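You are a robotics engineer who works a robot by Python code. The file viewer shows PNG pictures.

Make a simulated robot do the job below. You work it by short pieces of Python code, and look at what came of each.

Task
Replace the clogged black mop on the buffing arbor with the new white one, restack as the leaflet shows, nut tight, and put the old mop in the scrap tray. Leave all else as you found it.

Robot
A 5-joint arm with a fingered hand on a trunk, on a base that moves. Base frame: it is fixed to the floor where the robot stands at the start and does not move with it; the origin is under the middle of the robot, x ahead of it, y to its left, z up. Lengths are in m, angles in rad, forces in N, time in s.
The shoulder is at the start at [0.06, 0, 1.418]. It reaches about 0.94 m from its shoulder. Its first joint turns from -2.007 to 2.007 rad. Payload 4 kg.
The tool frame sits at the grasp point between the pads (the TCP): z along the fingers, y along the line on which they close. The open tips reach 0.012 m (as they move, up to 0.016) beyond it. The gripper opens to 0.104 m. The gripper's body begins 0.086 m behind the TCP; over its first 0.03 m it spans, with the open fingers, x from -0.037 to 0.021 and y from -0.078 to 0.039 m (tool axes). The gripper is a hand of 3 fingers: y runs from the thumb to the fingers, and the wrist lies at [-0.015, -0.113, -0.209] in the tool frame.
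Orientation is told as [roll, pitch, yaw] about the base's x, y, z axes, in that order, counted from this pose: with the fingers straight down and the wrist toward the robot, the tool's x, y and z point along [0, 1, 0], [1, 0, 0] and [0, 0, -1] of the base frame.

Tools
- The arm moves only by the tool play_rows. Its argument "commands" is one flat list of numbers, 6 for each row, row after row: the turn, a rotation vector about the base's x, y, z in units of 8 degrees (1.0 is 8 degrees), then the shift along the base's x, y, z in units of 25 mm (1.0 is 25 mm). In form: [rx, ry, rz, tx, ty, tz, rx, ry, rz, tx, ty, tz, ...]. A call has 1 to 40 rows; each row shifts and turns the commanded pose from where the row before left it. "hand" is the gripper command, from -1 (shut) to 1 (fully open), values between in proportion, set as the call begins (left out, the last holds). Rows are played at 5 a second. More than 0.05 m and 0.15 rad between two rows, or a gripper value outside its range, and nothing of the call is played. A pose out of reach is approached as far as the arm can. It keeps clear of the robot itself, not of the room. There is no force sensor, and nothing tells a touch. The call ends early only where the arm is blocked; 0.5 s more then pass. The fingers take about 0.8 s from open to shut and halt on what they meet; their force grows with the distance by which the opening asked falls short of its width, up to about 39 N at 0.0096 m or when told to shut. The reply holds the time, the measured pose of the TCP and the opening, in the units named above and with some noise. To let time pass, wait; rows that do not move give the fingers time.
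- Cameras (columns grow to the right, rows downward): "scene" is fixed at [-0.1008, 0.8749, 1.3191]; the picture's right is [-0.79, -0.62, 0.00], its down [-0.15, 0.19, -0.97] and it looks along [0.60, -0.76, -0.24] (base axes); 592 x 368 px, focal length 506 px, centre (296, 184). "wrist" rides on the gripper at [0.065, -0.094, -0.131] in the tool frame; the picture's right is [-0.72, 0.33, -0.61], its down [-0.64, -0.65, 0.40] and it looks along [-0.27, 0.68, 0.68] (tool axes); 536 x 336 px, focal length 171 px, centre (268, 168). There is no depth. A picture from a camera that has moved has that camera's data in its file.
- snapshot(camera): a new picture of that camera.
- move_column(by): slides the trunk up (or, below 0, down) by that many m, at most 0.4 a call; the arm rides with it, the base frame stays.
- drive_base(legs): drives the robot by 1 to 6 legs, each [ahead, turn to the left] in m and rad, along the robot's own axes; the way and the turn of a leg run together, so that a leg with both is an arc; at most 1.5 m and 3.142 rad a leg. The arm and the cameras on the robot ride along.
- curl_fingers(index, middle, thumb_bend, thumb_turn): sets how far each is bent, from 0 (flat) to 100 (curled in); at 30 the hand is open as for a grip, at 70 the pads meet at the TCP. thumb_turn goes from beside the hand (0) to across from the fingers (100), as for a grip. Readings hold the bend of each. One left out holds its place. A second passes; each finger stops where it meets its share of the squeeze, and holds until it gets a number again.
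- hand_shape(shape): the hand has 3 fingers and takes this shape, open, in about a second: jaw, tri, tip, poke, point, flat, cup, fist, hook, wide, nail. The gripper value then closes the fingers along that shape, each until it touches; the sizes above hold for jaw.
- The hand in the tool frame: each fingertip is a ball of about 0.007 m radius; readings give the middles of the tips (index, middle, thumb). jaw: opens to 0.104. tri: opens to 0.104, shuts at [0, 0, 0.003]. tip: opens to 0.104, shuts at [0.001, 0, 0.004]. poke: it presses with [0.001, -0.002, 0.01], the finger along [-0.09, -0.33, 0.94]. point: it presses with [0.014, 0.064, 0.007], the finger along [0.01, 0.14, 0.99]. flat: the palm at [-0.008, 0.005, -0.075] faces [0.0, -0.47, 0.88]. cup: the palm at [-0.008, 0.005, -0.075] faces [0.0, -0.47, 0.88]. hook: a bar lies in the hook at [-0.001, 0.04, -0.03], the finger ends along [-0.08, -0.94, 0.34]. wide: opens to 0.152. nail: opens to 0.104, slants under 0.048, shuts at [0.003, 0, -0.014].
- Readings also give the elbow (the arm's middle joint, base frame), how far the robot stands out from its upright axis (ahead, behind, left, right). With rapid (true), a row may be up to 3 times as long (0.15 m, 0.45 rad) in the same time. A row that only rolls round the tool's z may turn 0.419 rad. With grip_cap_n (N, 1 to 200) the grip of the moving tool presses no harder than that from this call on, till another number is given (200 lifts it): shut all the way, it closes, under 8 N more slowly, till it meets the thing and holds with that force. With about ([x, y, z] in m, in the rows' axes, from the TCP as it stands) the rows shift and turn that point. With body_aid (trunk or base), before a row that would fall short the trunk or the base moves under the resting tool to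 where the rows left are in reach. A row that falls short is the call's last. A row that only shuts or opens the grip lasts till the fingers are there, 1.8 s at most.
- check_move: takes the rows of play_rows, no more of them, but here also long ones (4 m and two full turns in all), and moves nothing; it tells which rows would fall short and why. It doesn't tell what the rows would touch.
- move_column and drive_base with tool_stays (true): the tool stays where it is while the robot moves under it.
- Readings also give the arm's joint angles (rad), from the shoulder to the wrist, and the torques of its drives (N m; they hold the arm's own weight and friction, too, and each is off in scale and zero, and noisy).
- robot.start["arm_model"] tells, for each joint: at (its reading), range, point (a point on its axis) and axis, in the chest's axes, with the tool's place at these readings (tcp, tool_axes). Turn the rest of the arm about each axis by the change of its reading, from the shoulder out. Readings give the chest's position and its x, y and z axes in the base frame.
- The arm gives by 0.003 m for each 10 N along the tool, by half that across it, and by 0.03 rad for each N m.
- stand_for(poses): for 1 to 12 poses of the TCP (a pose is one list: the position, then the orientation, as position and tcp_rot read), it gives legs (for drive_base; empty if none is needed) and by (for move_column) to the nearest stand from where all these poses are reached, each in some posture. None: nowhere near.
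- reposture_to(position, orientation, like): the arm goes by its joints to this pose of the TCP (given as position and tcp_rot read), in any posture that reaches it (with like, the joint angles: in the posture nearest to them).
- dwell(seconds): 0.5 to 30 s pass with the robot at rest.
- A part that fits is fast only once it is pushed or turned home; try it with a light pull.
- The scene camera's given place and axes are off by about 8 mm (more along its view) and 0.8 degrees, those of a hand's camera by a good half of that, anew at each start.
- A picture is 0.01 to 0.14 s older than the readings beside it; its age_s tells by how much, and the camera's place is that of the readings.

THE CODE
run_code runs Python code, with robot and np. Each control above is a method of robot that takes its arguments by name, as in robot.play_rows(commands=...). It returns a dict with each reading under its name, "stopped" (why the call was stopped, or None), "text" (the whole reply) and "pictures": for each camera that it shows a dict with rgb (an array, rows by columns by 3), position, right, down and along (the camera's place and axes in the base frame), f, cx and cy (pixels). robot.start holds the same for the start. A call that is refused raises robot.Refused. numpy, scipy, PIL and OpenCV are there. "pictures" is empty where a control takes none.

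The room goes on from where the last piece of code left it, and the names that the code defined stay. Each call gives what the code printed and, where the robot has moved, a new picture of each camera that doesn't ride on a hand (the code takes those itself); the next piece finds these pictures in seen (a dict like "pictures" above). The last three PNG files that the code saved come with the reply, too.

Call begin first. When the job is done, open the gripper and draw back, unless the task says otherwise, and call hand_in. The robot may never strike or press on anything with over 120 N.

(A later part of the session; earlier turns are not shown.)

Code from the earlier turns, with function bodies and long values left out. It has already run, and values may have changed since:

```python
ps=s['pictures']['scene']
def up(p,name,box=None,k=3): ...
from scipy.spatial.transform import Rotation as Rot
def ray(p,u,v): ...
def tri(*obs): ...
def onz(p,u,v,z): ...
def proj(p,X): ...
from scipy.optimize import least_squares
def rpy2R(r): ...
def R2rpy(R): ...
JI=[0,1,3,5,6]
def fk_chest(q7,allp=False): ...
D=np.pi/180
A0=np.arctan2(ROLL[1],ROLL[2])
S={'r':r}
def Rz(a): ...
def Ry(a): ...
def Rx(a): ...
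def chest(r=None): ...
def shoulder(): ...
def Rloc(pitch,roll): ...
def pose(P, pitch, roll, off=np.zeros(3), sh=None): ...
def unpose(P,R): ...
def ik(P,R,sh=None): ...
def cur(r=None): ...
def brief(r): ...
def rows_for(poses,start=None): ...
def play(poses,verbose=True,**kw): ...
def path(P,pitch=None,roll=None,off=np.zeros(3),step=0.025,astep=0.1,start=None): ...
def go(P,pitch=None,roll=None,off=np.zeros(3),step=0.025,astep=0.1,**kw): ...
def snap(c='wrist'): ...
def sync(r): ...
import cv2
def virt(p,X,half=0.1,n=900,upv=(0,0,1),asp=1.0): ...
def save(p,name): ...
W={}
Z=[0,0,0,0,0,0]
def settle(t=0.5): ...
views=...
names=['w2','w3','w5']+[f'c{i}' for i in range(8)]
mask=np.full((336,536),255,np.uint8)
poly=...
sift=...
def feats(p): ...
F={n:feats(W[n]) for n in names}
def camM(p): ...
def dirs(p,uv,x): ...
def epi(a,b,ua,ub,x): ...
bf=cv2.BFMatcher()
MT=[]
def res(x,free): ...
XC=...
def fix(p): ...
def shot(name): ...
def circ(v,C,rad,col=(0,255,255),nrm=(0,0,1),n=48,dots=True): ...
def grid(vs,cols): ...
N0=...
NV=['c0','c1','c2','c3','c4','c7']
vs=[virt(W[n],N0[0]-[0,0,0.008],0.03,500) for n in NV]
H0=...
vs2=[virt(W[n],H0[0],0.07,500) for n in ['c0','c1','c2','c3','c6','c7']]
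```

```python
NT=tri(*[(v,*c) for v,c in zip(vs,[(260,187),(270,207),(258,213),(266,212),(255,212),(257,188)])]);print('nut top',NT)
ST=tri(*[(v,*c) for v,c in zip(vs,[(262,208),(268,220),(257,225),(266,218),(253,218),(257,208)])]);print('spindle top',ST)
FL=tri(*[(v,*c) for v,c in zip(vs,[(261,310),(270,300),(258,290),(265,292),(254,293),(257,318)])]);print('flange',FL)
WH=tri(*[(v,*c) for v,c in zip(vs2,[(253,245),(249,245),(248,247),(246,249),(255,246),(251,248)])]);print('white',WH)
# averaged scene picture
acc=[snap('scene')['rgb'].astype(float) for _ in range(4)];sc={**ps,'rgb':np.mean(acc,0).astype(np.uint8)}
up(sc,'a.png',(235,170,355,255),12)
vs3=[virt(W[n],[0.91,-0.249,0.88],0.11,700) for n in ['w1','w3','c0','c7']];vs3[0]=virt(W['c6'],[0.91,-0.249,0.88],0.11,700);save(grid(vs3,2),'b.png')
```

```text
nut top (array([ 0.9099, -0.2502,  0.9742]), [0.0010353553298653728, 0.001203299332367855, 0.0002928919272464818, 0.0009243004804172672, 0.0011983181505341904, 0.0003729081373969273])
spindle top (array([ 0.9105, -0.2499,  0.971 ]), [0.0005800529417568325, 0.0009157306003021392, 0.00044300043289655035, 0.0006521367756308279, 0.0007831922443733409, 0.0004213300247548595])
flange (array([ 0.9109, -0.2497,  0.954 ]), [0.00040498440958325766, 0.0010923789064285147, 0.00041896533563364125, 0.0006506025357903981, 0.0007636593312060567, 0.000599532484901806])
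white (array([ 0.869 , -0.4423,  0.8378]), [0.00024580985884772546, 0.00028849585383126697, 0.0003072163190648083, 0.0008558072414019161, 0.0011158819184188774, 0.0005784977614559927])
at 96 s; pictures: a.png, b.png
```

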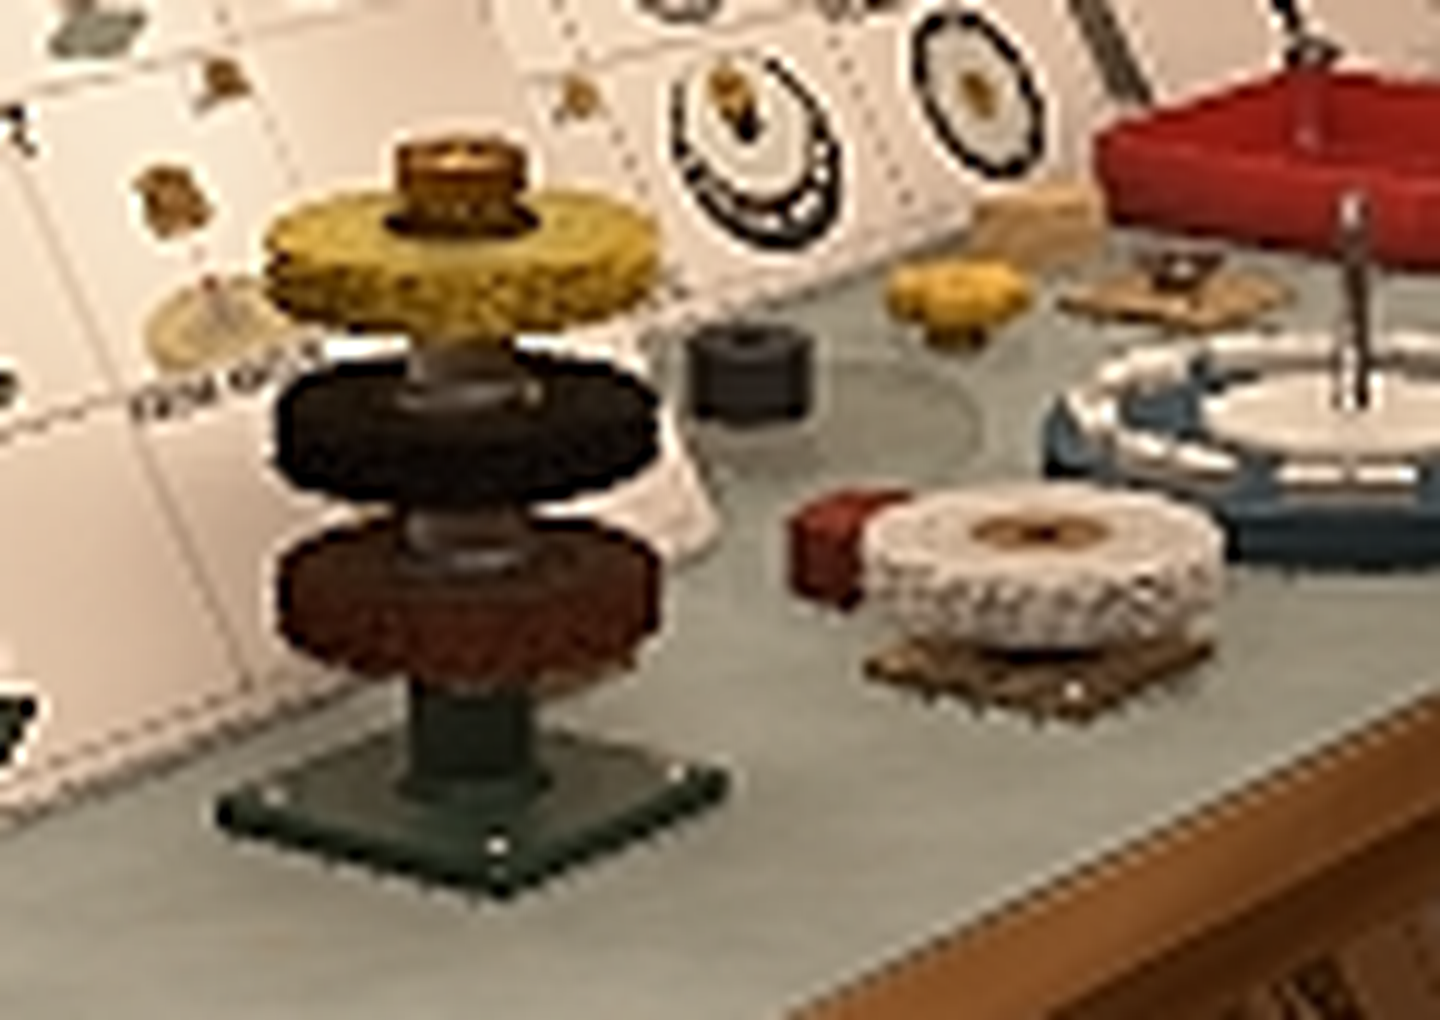

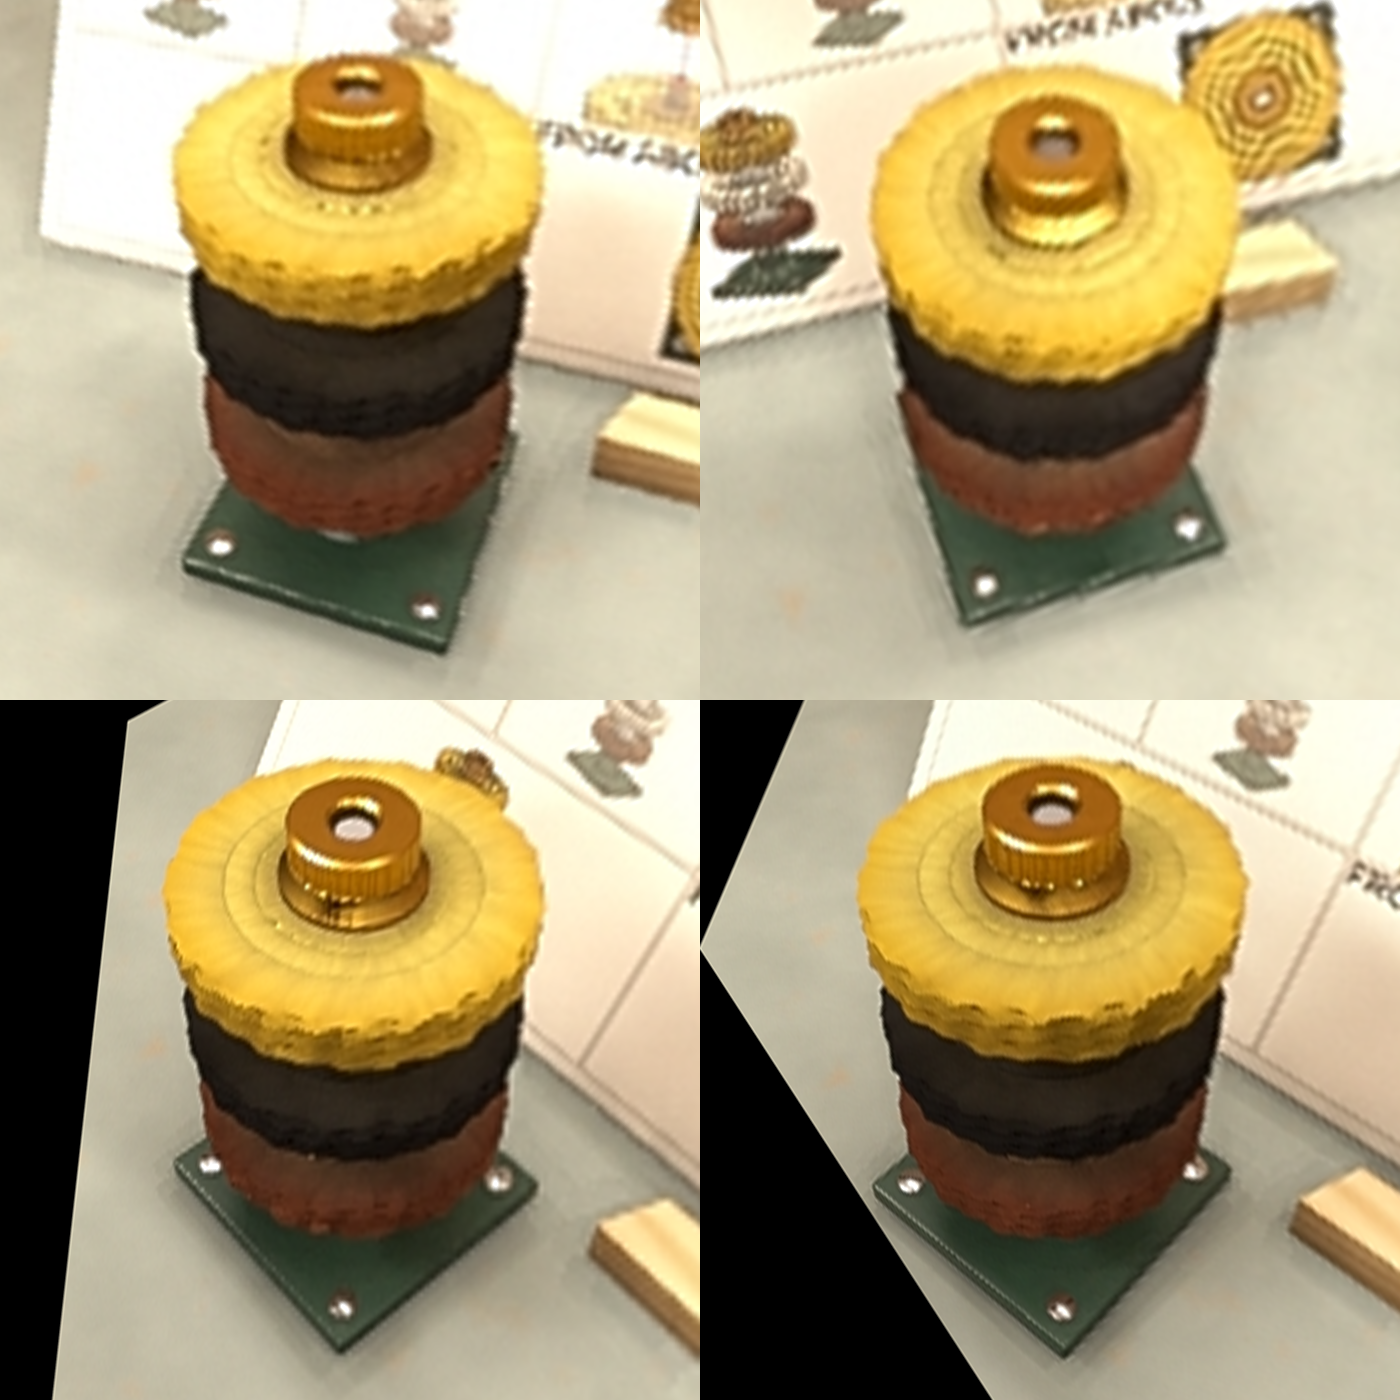

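```python
sFL=tri(*[(v,*c) for v,c in zip(vs3,[(220,545),(285,583),(209,465),(209,483)])]);print(sFL)
sFR=tri(*[(v,*c) for v,c in zip(vs3,[(426,608),(487,526),(342,607),(360,608)])]);print(sFR)
lBL=tri((W['w1'],749/3,374/3),(W['w2'],691/3,472/3),(W['w3'],210/3,312/3),(W['w5'],184/3,199/3),(W['c2'],104,528-336),(W['c5'],763-536,847-672),(W['c4'],194,805-672));print(lBL)
lTL=tri((W['w1'],894/3,174/3),(W['w2'],866/3,239/3),(W['c2'],113.5,369.5-336),(W['c5'],808-536,726-672),(W['c4'],299.5,731-672));print(lTL)
l2=tri((W['w1'],1093/3,349/3),(W['w3'],871/3,101/3),(W['w5'],922/3,265/3),(W['c2'],345,426-336));print(l2)
tc=tri((W['w4'],838/3,235/3),(W['w2'],1274/3,963/3));print(tc)
pin=tri((W['w4'],408/3,107/3),(W['w2'],1075/3,751/3),(W['c0'],287,269),(W['c2'],398,630-336));print(pin)
z12=lambda u,v:(235+u/12,170+v/12)
PP=[(NT[0],z12(461,153)),(WH[0],z12(1041,532)),(sFL[0],z12(499,849)),(sFR[0],z12(678,777)),(lBL[0],(208.7,248.5)),(lTL[0],(170,155)),(l2[0],(240,133.6)),(pin[0],z12(1354,200))]
def scam(x,p=ps):
    M=camM(ps);M2=M@Rot.from_rotvec(x[:3]).as_matrix()
    return {**p,'position':ps['position']+M@x[3:6],'right':M2[:,0],'down':M2[:,1],'along':M2[:,2]}
def rs(x): return np.concatenate([(proj(scam(x),X)-uv)/0.4 for X,uv in PP]+[x[:3]/0.014,x[3:6]/[0.008,0.008,0.02]])
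s=least_squares(rs,np.zeros(6),loss='soft_l1');XS=s.x;print(XS,s.fun[:-6].reshape(-1,2)*.4)
def scene(n=1):
    a=np.mean([snap('scene')['rgb'].astype(float) for _ in range(n)],0).round().astype(np.uint8);return scam(XS,{**ps,'rgb':a})
SC0=scam(XS,sc)
AXY=np.array([0.9104,-0.2499])
v=virt(SC0,[*AXY,0.89],0.1,1100)
for z,rad in [(0.974,0.017),(0.953,0.02),(0.952,0.05),(0.932,0.05),(0.910,0.05),(0.890,0.05),(0.868,0.05),(0.848,0.05)]: circ(v,[*AXY,z],rad)
save(v,'a.png')
```

```text
(array([ 0.8705, -0.2161,  0.8088]), [0.0008658887169086161, 0.00040538383758526557, 0.00018721842691262717, 0.0004841278007691578])
(array([ 0.8747, -0.2894,  0.8074]), [0.0014325696493732686, 0.000907546741100336, 0.0001112511706590606, 0.0007506437744410243])
(array([ 0.9903, -0.0605,  0.8094]), [0.001245140091183344, 0.0014251927359903924, 0.003474238006952014, 0.004720902930691683, 0.0036298460432300384, 0.0029180170883965637, 0.011711023324235952])
(array([ 1.1427, -0.0509,  1.0637]), [0.0021439256031187564, 0.0009750914872643756, 0.0015916525943520617, 0.0017007951573716927, 0.0012366079711204545])
(array([ 1.3287, -0.5256,  1.0661]), [0.002440771864778986, 0.0004197104842320515, 0.001204418161582557, 0.0015694457273439627])
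(array([ 0.8132, -1.4275,  0.8042]), [0.005807748387097363, 0.005807748387097138])
(array([ 0.9026, -0.6498,  0.8913]), [0.0025450729094897108, 0.0027332320545944413, 0.003012756799192635, 0.002980131875159395])
[ 0.0176 -0.0213  0.0014 -0.0022  0.0021  0.0195] [[-0.024   0.4879]
 [-0.0007  0.4407]
 [-0.0217  0.0108]
 [-0.4142  0.0145]
 [ 1.6879 -2.4264]
 [-0.1893  0.0642]
 [-0.1489 -0.1102]
 [ 0.2754 -0.2219]]
at 96 s; pictures: a.png
```

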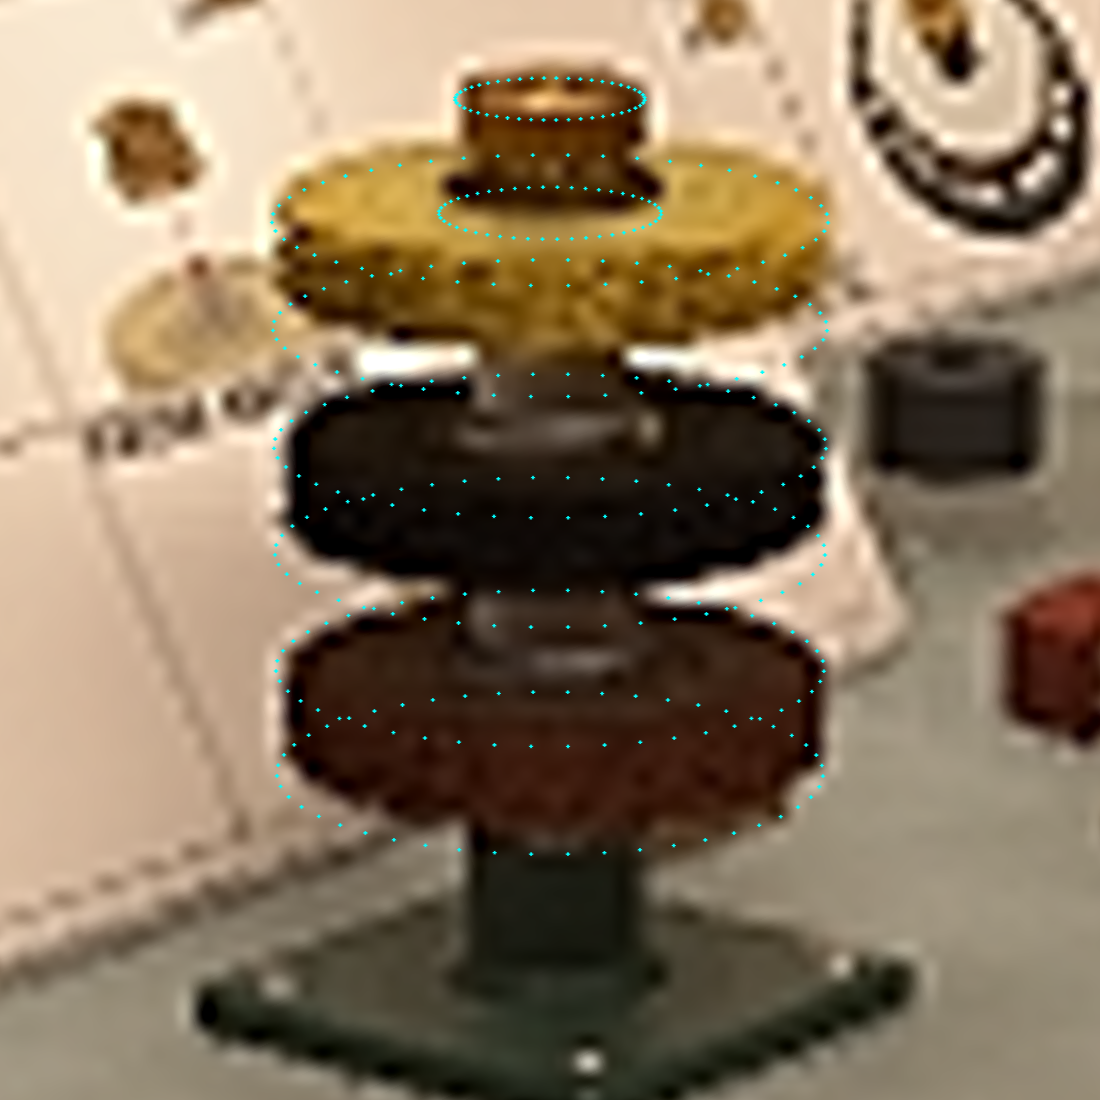

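```python
lTR=tri((W['w5'],847/3,282/3),(W['c0'],325,89),(W['c7'],857-536,1186-1008));print(lTR)
lBR=tri((W['w5'],641/3,520/3),(W['c0'],232,185),(W['c7'],720-536,1251-1008),(W['w3'],741/3,435/3));print(lBR)
def plane_view(p,O,U,V,w,h):
    # O top-left, U along width, V along height
    pts=np.float32([proj(p,O+a*U+b*V)-.5 for a,b in[(0.2,0.2),(0.8,0.2),(0.8,0.8),(0.2,0.8)]])
    H=cv2.getPerspectiveTransform(np.float32([(a*w,b*h) for a,b in[(0.2,0.2),(0.8,0.2),(0.8,0.8),(0.2,0.8)]]),pts)
    return cv2.warpPerspective(p['rgb'],H,(w,h),flags=cv2.INTER_CUBIC|cv2.WARP_INVERSE_MAP)
O=lTL[0];U=lTR[0]-O;V=lBR[0]-lTR[0]
go([0.99,-0.42,1.02],A0+0.35,0.3,verbose=False);settle();shot('l1')
save(plane_view(W['l1'],O,U,V,1600,1200),'a.png');save(plane_view(W['c7'],O,U,V,1600,1200),'b.png')
```

```text
(array([ 1.1362, -0.4602,  1.0779]), [0.008098230126615685, 0.005351310700493634, 0.012792898780549785])
(array([ 1.0067, -0.475 ,  0.8132]), [0.0012228711307870834, 0.004927679346352393, 0.007800887352743393, 0.0020285782608933625])
at 101 s; pictures: scene, a.png, b.png
```

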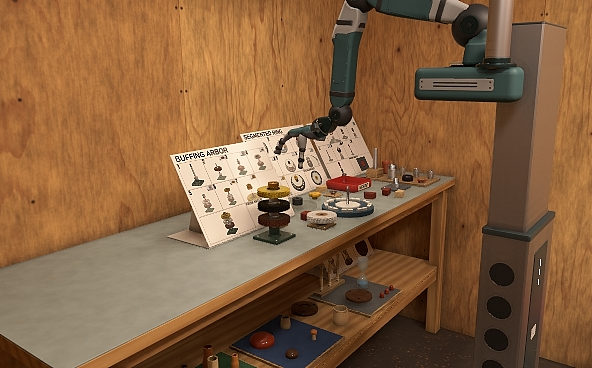

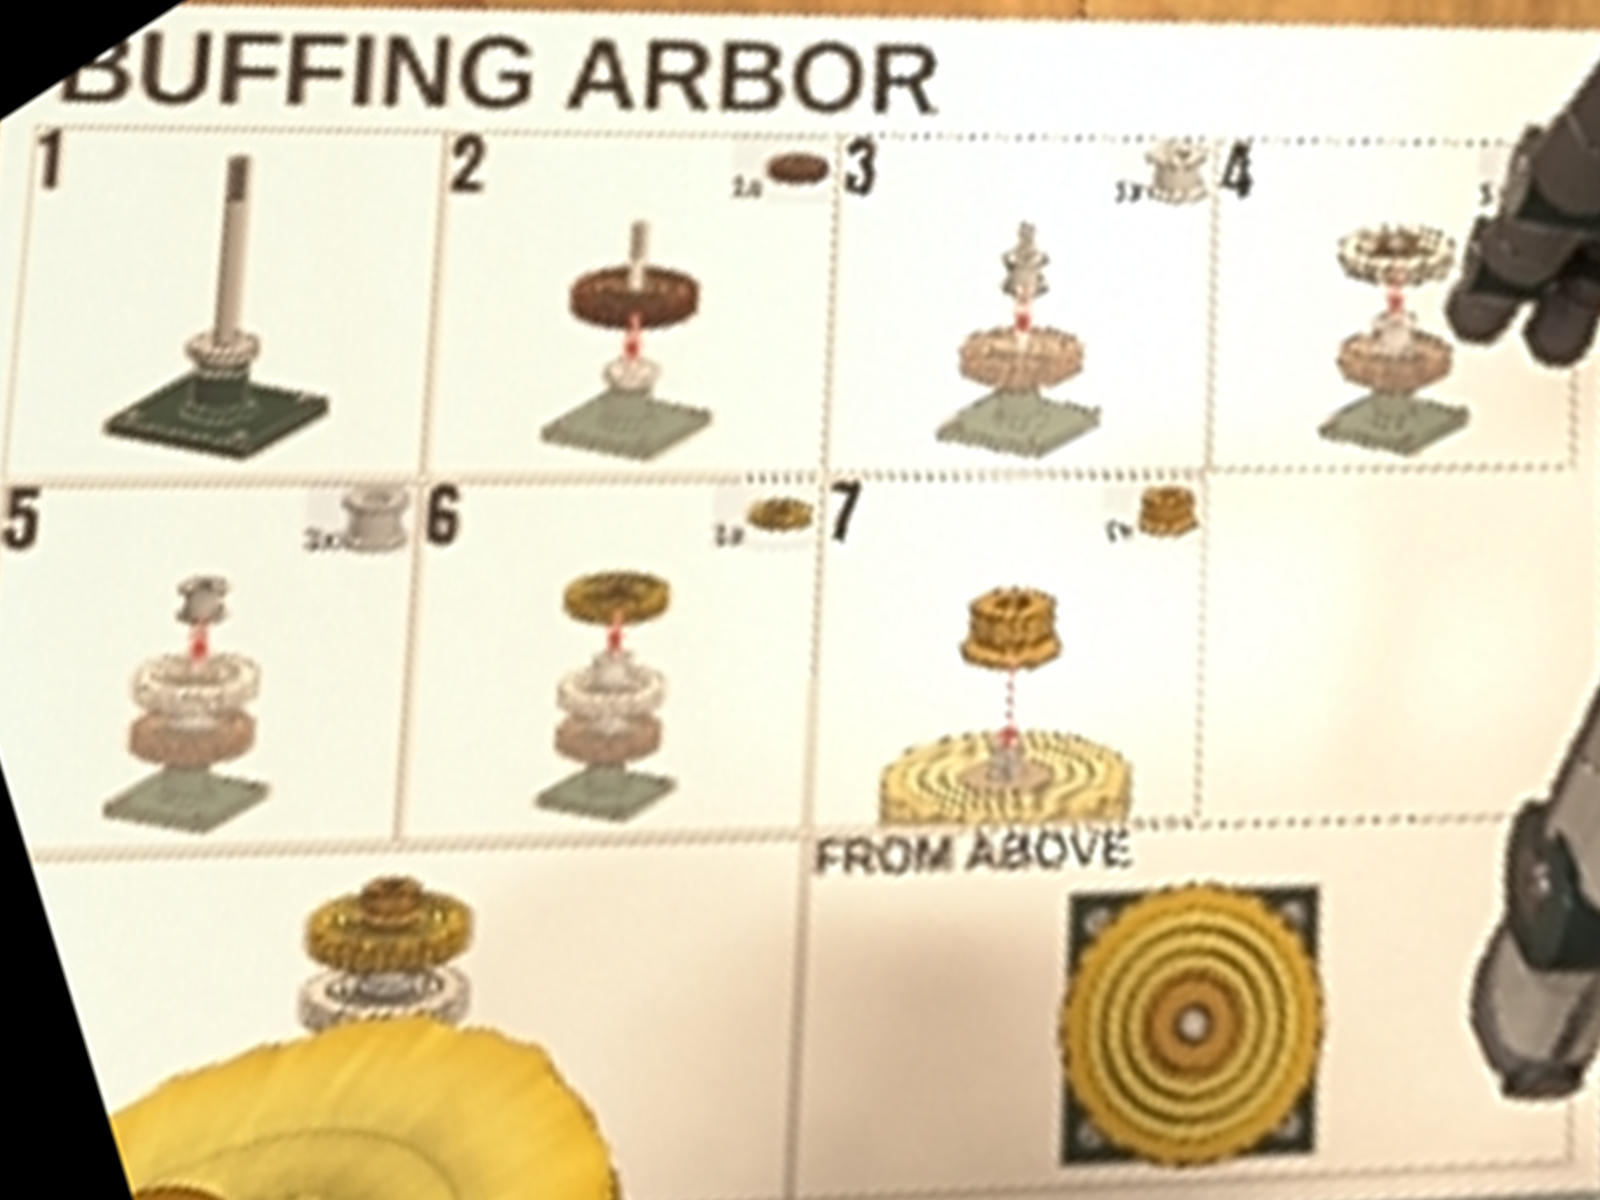

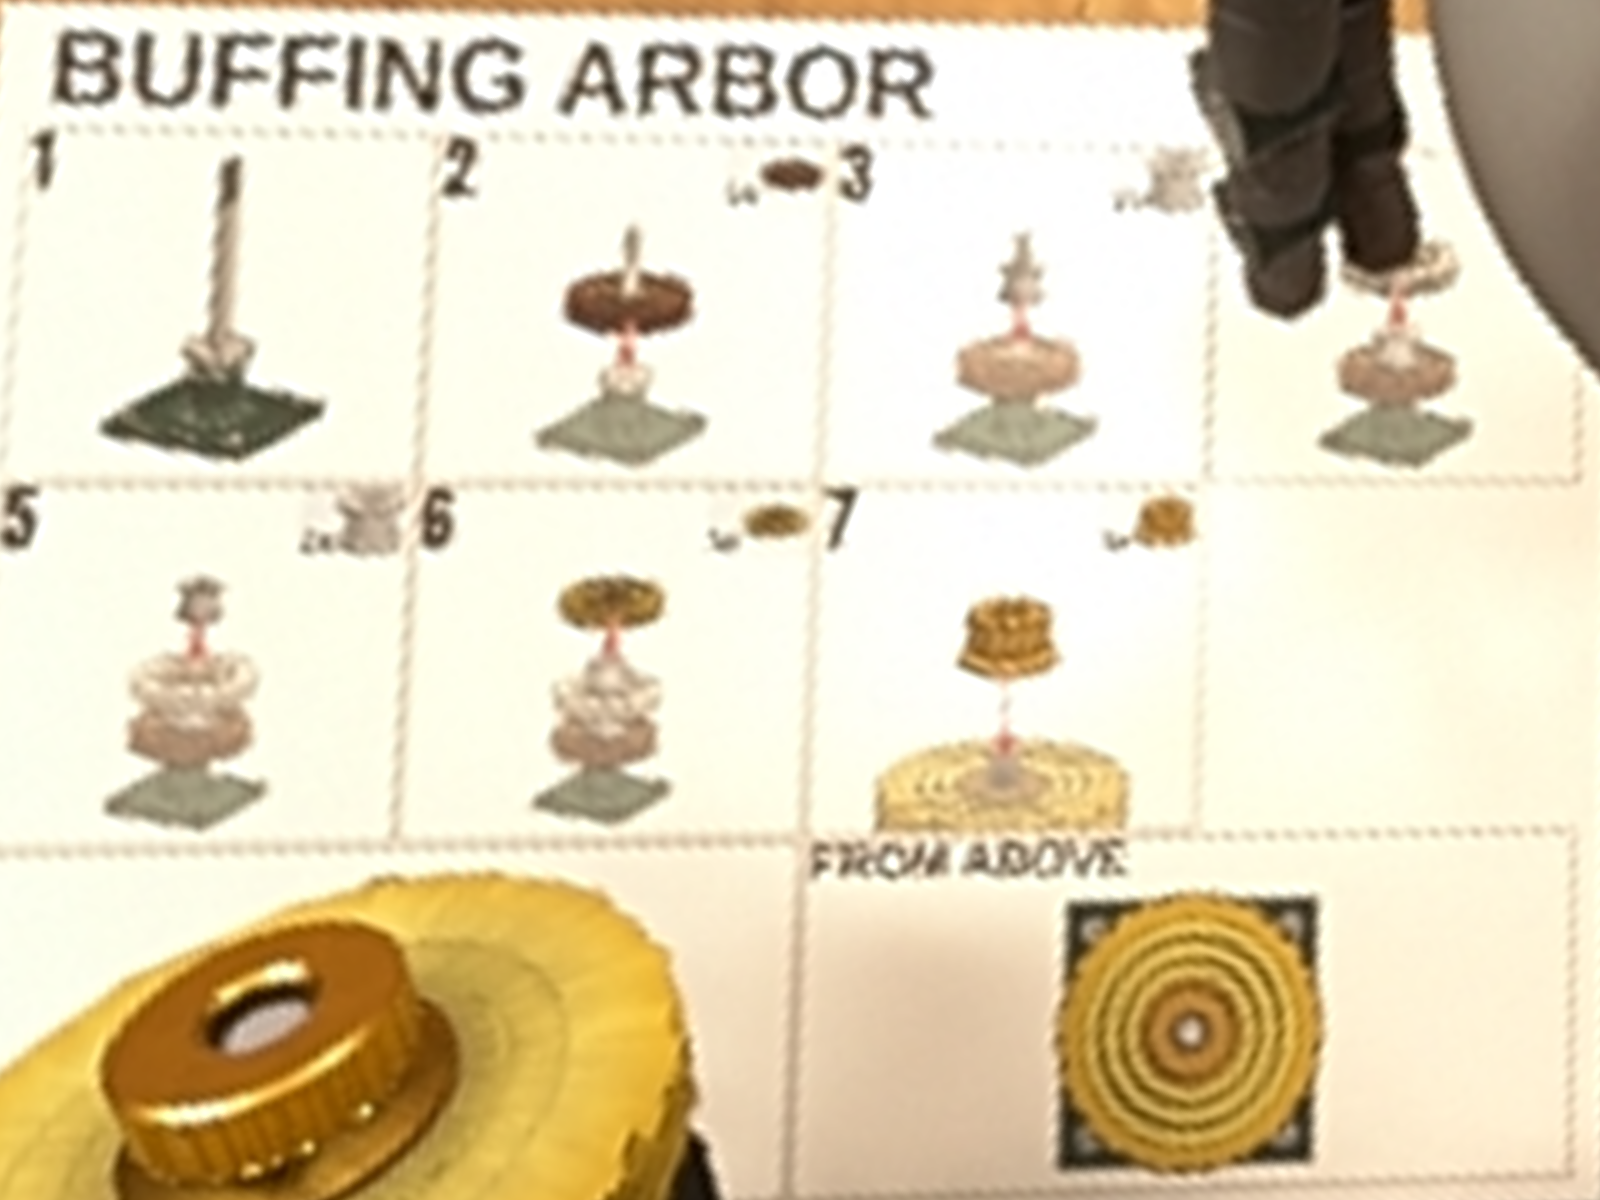

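```python
def ypitch(ro): return np.arctan2(np.tan(A0),np.cos(ro))
OFF=np.array([0,0,0.0037])
def pt(off=OFF,r=None):
    P,R=cur(r);return P+R@off
go([0.92,-0.38,1.04],A0,0,verbose=False)
S['r']=robot.hand_shape(shape='tip');S['r']=robot.play_rows(commands=Z*2,hand=0.1)
T=np.array([*AXY,1.01]);go(T,A0,0,OFF)
print((pt()-T)*1000)
for d in [(0,0,.0005),(0,0,.0005),(0,0,.0005),(0,0,.001),(0,0,-.0005),(0,0,-.0005),(0,0,-.001),(.0005,0,0),(.0005,0,0),(.001,0,0),(-.001,0,0),(-.001,0,0),(0,.001,0),(0,.001,0),(0,-.001,0),(0,-.001,0)]:
    T=T+d;go(T,A0,0,OFF,verbose=False);print(np.array(d)*1000,(pt()-[*AXY,1.01])*1000,(pt()-T)*1000,S['r']['tcp_rot'],S['r']['time'])
```

```text
t 109.0 P [0.9107, -0.25, 1.0133] rpy [0.0, 0.002, 0.483] w 0.0566 bend [48.0, 93.0, 48.0, 100.0] q [-0.471, 1.051, 0.0, 1.826, 0.0, -0.377, 0.002] tq [1.05, -18.16, -0.85, -3.73, 0.05, -0.73, 0.02] chest [0.3653, -0.5213, 1.419]  
  err mm [ 0.3 -0.1 -0.4] deg [-0.0532  0.1015  0.0542]
[ 0.2934 -0.1034 -0.4   ]
[0.  0.  0.5] [-0.3098  0.0948 -0.2   ] [-0.3098  0.0948 -0.7   ] [0.0, 0.003, 0.483] 109.5
[0.  0.  0.5] [-0.3098  0.0948 -0.3   ] [-0.3098  0.0948 -1.3   ] [0.0, 0.003, 0.483] 109.8
[0.  0.  0.5] [-0.4098  0.0948 -0.2   ] [-0.4098  0.0948 -1.7   ] [0.0, 0.003, 0.483] 110.1
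[0. 0. 1.] [-0.7098 -0.5052  2.    ] [-0.7098 -0.5052 -0.5   ] [0.0, 0.003, 0.483] 110.7
[ 0.   0.  -0.5] [-0.7098 -0.5052  2.    ] [-0.7098 -0.5052  0.    ] [0.0, 0.003, 0.483] 111.0
[ 0.   0.  -0.5] [-0.3098  0.5948  0.2   ] [-0.3098  0.5948 -1.3   ] [0.0, 0.003, 0.483] 111.4
[ 0.  0. -1.] [ 0.0902  0.4948 -2.    ] [ 0.0902  0.4948 -2.5   ] [0.0, 0.003, 0.483] 111.9
[0.5 0.  0. ] [ 0.0902  0.5948 -1.9   ] [-0.4098  0.5948 -2.4   ] [0.0, 0.003, 0.483] 112.2
[0.5 0.  0. ] [ 1.8902 -0.1052 -0.9   ] [ 0.8902 -0.1052 -1.4   ] [0.0, 0.003, 0.483] 112.7
[1. 0. 0.] [ 2.8902  0.2949 -1.4   ] [ 0.8902  0.2949 -1.9   ] [0.0, 0.003, 0.482] 113.3
[-1.  0.  0.] [ 0.6983  0.8033 -0.8   ] [-0.3017  0.8033 -1.3   ] [0.001, 0.0, 0.482] 113.8
[-1.  0.  0.] [ 0.7983 -0.4967 -0.7   ] [ 0.7983 -0.4967 -1.2   ] [0.001, 0.0, 0.482] 114.3
[0. 1. 0.] [-0.6067  1.8048 -0.4   ] [-0.6067  0.8048 -0.9   ] [0.002, 0.001, 0.482] 114.9
[0. 1. 0.] [ 0.1933  0.8048 -0.2   ] [ 0.1933 -1.1952 -0.7   ] [0.002, 0.001, 0.483] 115.4
[ 0. -1.  0.] [-1.0067  1.2048 -2.    ] [-1.0067  0.2048 -2.5   ] [0.002, 0.001, 0.482] 116.1
[ 0. -1.  0.] [-0.105   0.1016 -0.9   ] [-0.105   0.1016 -1.4   ] [0.001, 0.001, 0.482] 116.6
at 117 s; pictures: scene
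```

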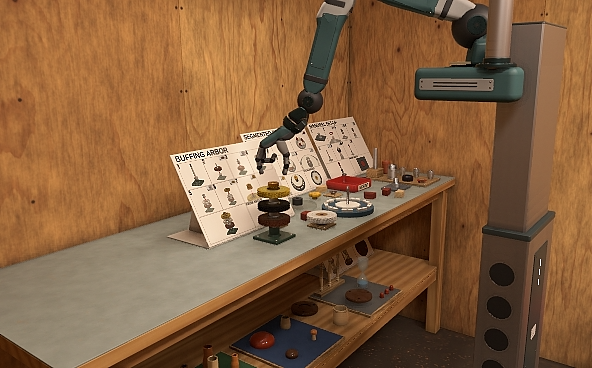

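```python
def shift(d,n=1,**kw):
    # a plain shift on top of the commanded pose (small), kept on the arm's manifold
    P,R=S['cmd'];return go(P+np.array(d),step=max(np.linalg.norm(d)/n,1e-5)*1.0001,verbose=False,**kw)
def fine(T,off=OFF,tol=0.0007,tries=6,w=(1,1,1),gain=0.7):
    for i in range(tries):
        e=(np.array(T)-pt(off))*w
        if np.linalg.norm(e)<tol: break
        shift(e*gain)
    return (pt(off)-T)*1000
def tipsW(r=None):
    r=r or S['r'];P,R=cur(r);return [P+R@np.array(t) for t in r['fingertips']]
def ball(v,C,rad=0.007,col=(0,255,0)):
    circ(v,C,rad,col,nrm=(np.array(C)-v['position'])/np.linalg.norm(np.array(C)-v['position']),n=16)
def look(name,X,half=0.05,n=750,circles=(),tips=True,ns=1):
    w=shot(name);s=scene(ns);W[name+'s']=s
    vs=[virt(w,X,half,n),virt(s,X,half*1.3,n)]
    for v in vs:
        for C,rad in circles: circ(v,C,rad,n=24)
        if tips:
            for t in tipsW(): ball(v,t)
    return vs
NZ=0.968
go([*AXY,NZ],A0,0,OFF,step=0.01);print(fine([*AXY,NZ]))
vs=look('n0',[*AXY,NZ],circles=[([*AXY,0.9742],0.017)]);save(grid(vs,2),'a.png')
```

```text
t 118.0 P [0.9108, -0.2494, 0.9693] rpy [0.002, 0.001, 0.482] w 0.0566 bend [48.0, 93.0, 48.0, 100.0] q [-0.471, 1.168, 0.0, 1.745, 0.0, -0.415, 0.002] tq [1.19, -18.27, -0.6, -3.83, 0.07, -0.51, 0.07] chest [0.3654, -0.5211, 1.419]  
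  err mm [ 0.4  0.5 -2.4] deg [0.075  0.1039 0.006 ]
[-0.0034  0.0066  0.4   ]
at 119 s; pictures: scene, a.png
```

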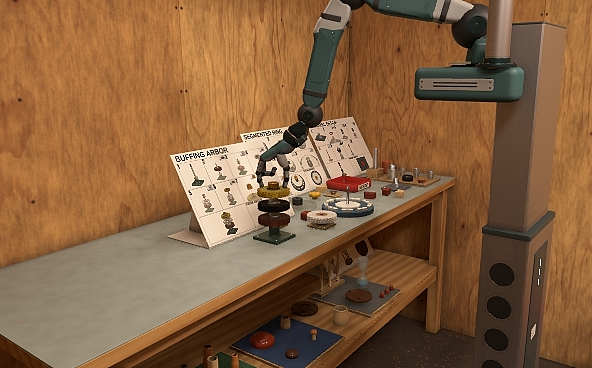

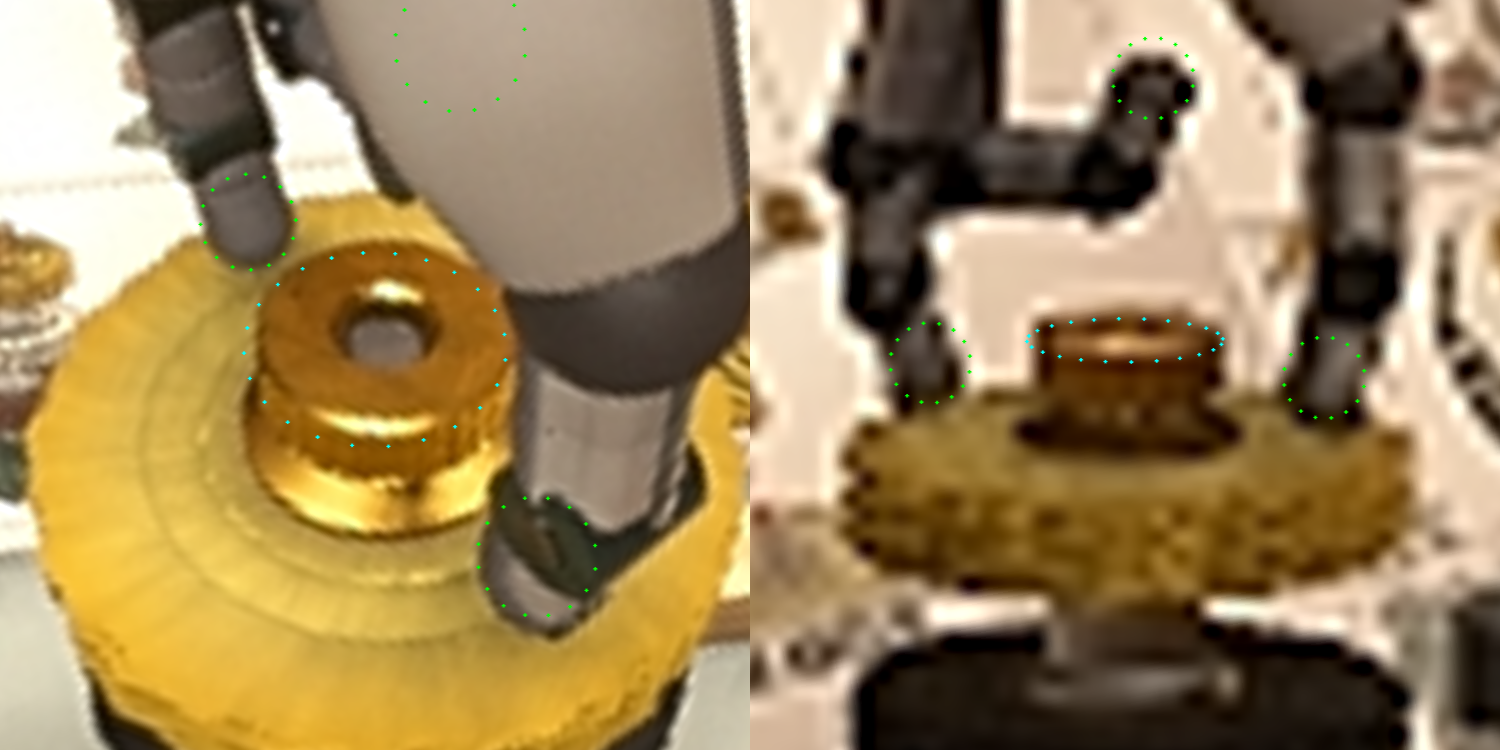

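```python
def stroke_path(ro1,dz=0.0,off=OFF,astep=0.1,dxy=(0,0)):
    Pc,Rc=S['cmd'];p0,r0=unpose(Pc,Rc);P0=Pc+Rc@off
    n=int(np.ceil(abs(ro1-r0)/astep)) or 1
    return [pose(P0+np.array([dxy[0],dxy[1],dz])*t,ypitch(r0+(ro1-r0)*t),r0+(ro1-r0)*t,off) for t in np.arange(1,n+1)/n]
def yaw(r=None):
    R=cur(r)[1];return np.arctan2(R[1,1],R[0,1])/D
out=[]
for i,ro in enumerate([0.45,0.85,0,-0.45,-0.85]):
    play(stroke_path(ro),verbose=False);settle();print(ro,yaw(),(pt()-[*AXY,NZ])*1000,S['r']['joint angles'])
    vs=look(f'n{i+1}',[*AXY,NZ],half=0.04,n=400,circles=[([*AXY,0.9742],0.017)]);out+=[vs]
save(np.hstack([grid(v,1) for v in out]),'a.png')
```

```text
0.45 5.729577951308232 [1.1898 0.5273 0.7472] [-0.445, 1.182, 0.0, 1.794, 0.0, -0.531, 0.452]
0.85 -11.516451682129548 [0.7273 0.9513 1.0505] [-0.429, 1.253, 0.0, 1.855, 0.0, -0.82, 0.846]
0 27.559269945792593 [ 0.8033  1.1017 -0.1   ] [-0.471, 1.164, 0.0, 1.752, 0.0, -0.419, 0.0]
-0.45 49.732736617355464 [-1.3043  0.1353 -0.1518] [-0.503, 1.166, 0.0, 1.778, 0.0, -0.499, -0.449]
-0.85 68.01009028202871 [-0.5611  0.8137  0.9484] [-0.532, 1.211, 0.0, 1.841, 0.0, -0.761, -0.852]
at 129 s; pictures: scene, a.png
```

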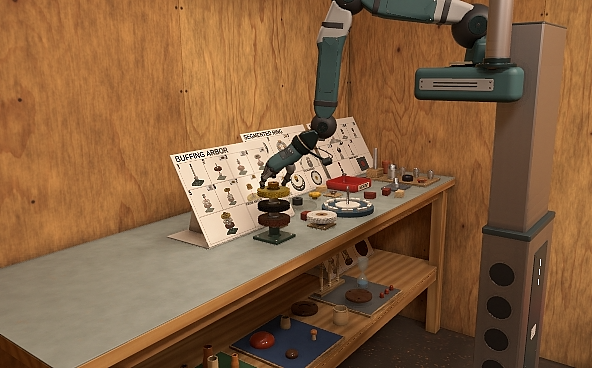

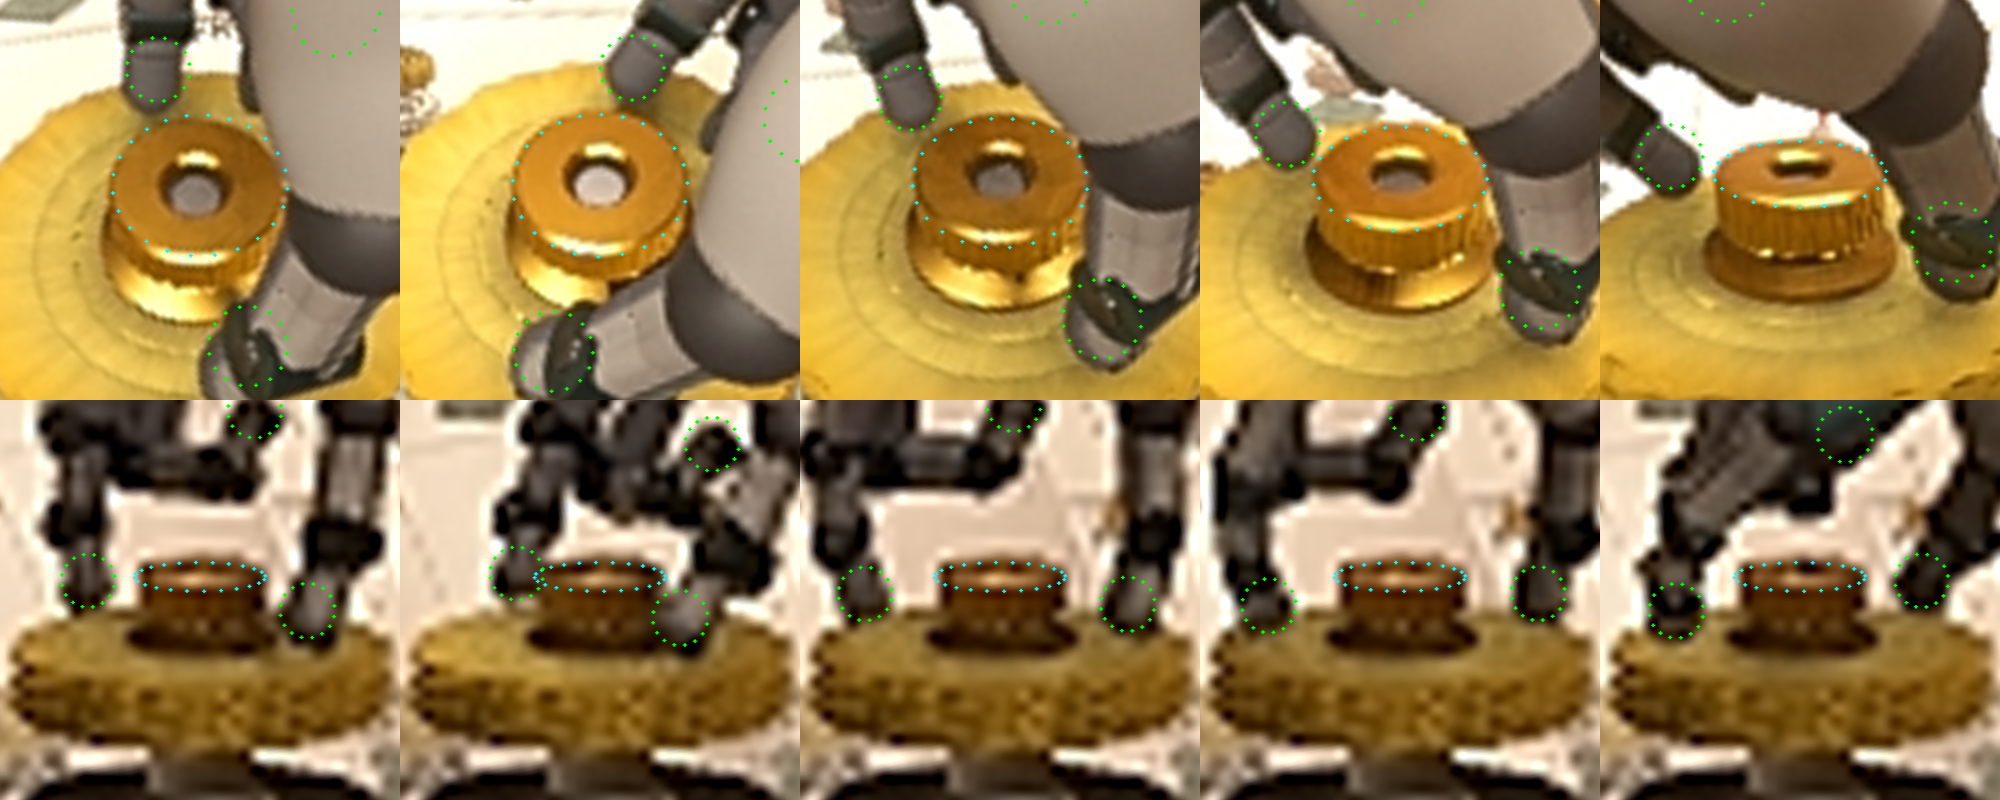

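```python
def st(tag=''):
    r=S['r'];ft=np.array(r['fingertips'])*1000
    print(tag,'t',r['time'],'yaw %.1f'%yaw(),'d',(pt()-[*AXY,NZ])*1000,'w',r['grip_width'],'ix',ft[0],'th',ft[2],'tq',[r['joint torques'][i] for i in JI],r['stopped'] or '')
def grip(h,cap=None,n=2):
    kw={} if cap is None else {'grip_cap_n':cap}
    S['r']=robot.play_rows(commands=Z*n,hand=h,**kw);return S['r']
play(stroke_path(0.85,astep=0.13),verbose=False);print(fine([*AXY,NZ+0.0003]));st('open')
grip(-1,20,4);st('grip')
out=[]
settle();out.append(look('g0',[*AXY,NZ],half=0.04,n=400,circles=[([*AXY,0.9742],0.017)]))
for ro in [0.6,0.3,0]:
    play(stroke_path(ro,astep=0.07),verbose=False);st(ro)
    settle();out.append(look('g1',[*AXY,NZ],half=0.04,n=400,circles=[([*AXY,0.9742],0.017)]))
save(np.hstack([grid(v,1) for v in out]),'a.png')
```

```text
[-0.2717  0.1354  0.04  ]
open t 133.0 yaw -11.6 d [-0.2717  0.1354  0.34  ] w 0.0566 ix [-0.3 35.1  4. ] th [ -0.1 -35.4   2.6] tq [1.89, -18.29, -2.48, -0.7, -0.01] 
grip t 135.5 yaw -11.6 d [-0.0717  0.2354  0.24  ] w 0.0269 ix [ 0.2 18.5  4.7] th [ -0.6 -22.5   2.1] tq [2.26, -18.21, -2.47, -0.8, 0.01] 
0.6 t 137.3 yaw -1.3 d [ 0.0448 -1.1871  0.5807] w 0.0269 ix [ 0.2 18.5  4.7] th [  2.1 -22.8   2.6] tq [1.6, -18.98, -3.53, -0.91, -0.09] 
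0.3 t 139.0 yaw 12.6 d [ 0.3523 -1.1394 -0.7375] w 0.0269 ix [ 0.2 18.5  4.7] th [ -0.3 -22.8   2.7] tq [2.1, -19.03, -3.27, -0.59, -0.11] 
0 t 140.9 yaw 27.6 d [ 1.0983  1.0033 -0.1   ] w 0.0269 ix [ 0.2 18.5  4.7] th [ -1.5 -23.2   3.7] tq [1.67, -17.98, -3.27, -0.38, 0.01]
at 141 s; pictures: scene, a.png
```

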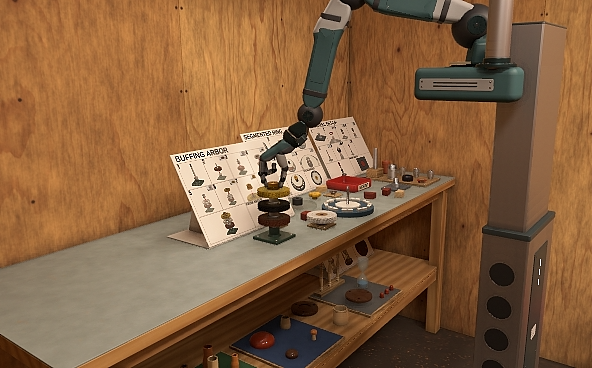

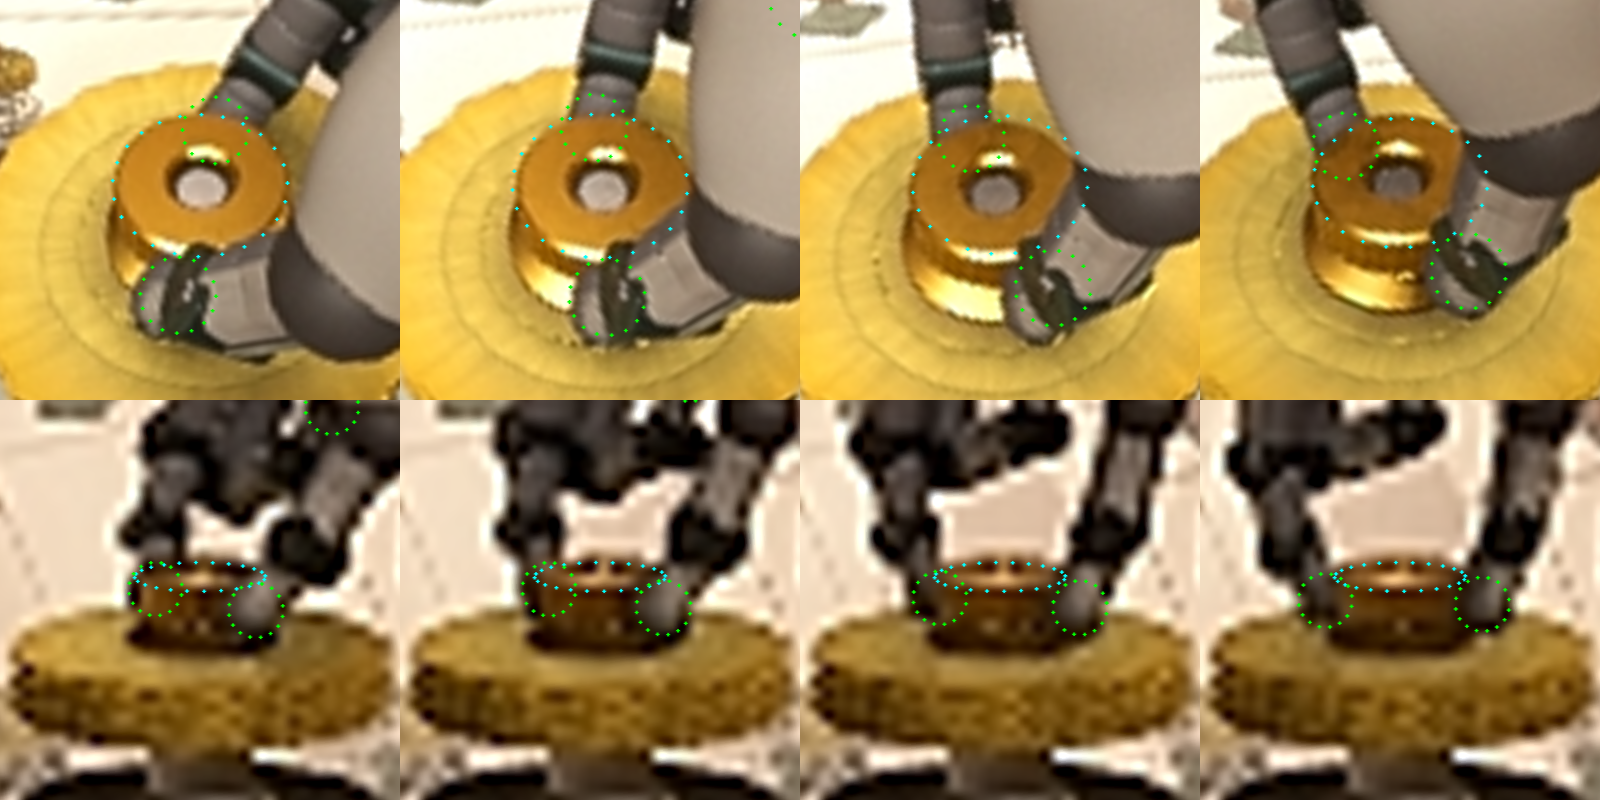

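```python
play(stroke_path(-0.85,astep=0.08),verbose=False);st('end')
grip(0.0,None,3);st('open');settle()
out=[look('h0',[*AXY,0.968],half=0.03,n=600,circles=[([*AXY,0.9742],0.017)],tips=False)]
TURN=[80]
def stroke(dirn,z,cap=20,lim=0.85,dz=0.0,openh=0.0,release=True,v=True):
    # dirn +1 loosens (anticlockwise from above)
    Pc,Rc=S['cmd'];bias=(Pc+Rc@OFF)-pt()
    play(stroke_path(dirn*lim,astep=0.13,dz=z-pt()[2]),verbose=False);fine([*AXY,z],tol=0.001,tries=3)
    y0=yaw();grip(-1,cap,3)
    if v: st('grip')
    r=play(stroke_path(-dirn*lim,astep=0.09,dz=dz),verbose=False)
    if v: st('end ')
    TURN.append(yaw()-y0)
    if release: grip(openh,None,2)
for k in range(3): stroke(1,NZ+0.001)
settle();out.append(look('h1',[*AXY,0.968],half=0.03,n=600,circles=[([*AXY,0.9742],0.017)],tips=False))
save(np.hstack([grid(v,1) for v in out]),'a.png');print(sum(TURN))
```

```text
end t 143.9 yaw 67.8 d [1.8382 0.204  0.8504] w 0.0264 ix [-1.4 20.6  4.3] th [ -0.5 -22.    3.1] tq [1.38, -16.85, -2.22, -0.46, 0.01] 
open t 145.5 yaw 67.8 d [1.334  0.01   1.0463] w 0.0528 ix [ 0.4 33.2  3.2] th [  0.1 -35.2   3.1] tq [1.33, -17.74, -2.45, -0.76, 0.03] 
grip t 151.5 yaw -11.5 d [-0.3829 -0.2529  0.2463] w 0.0275 ix [-0.3 19.8  4.2] th [  0.4 -22.6   3.3] tq [1.48, -16.58, -1.64, -0.56, -0.03] 
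end  t 155.7 yaw 68.0 d [0.6506 0.9265 2.9526] w 0.0278 ix [ 2.3 20.2  4.2] th [ -0.5 -23.5   3.1] tq [0.51, -16.25, -1.07, 0.26, 0.1] 
grip t 163.3 yaw -11.5 d [0.0315 0.1411 0.9442] w 0.0283 ix [-0.4 19.8  2.7] th [ -0.3 -22.9   2.5] tq [2.98, -17.39, -2.82, -0.8, -0.06] 
end  t 167.5 yaw 67.7 d [ 1.3233 -0.3001  0.2421] w 0.0272 ix [ 0.1 19.9  4.5] th [ -2.1 -22.9   2.2] tq [2.5, -17.3, -1.5, -0.31, -0.09] 
grip t 176.1 yaw -11.6 d [-0.9832  0.3503  0.3484] w 0.0293 ix [ 2.1 19.6  4.2] th [  0.1 -22.8   3.3] tq [-0.48, -20.35, -4.36, -1.55, 0.16] 
end  t 180.2 yaw 68.1 d [ 0.8487 -0.0781  1.3525] w 0.0286 ix [ 1.8 18.6  4.4] th [  3.3 -23.2   3.2] tq [0.81, -16.34, -2.32, -0.31, 0.09] 
318.3504427744224
at 182 s; pictures: scene, a.png
```

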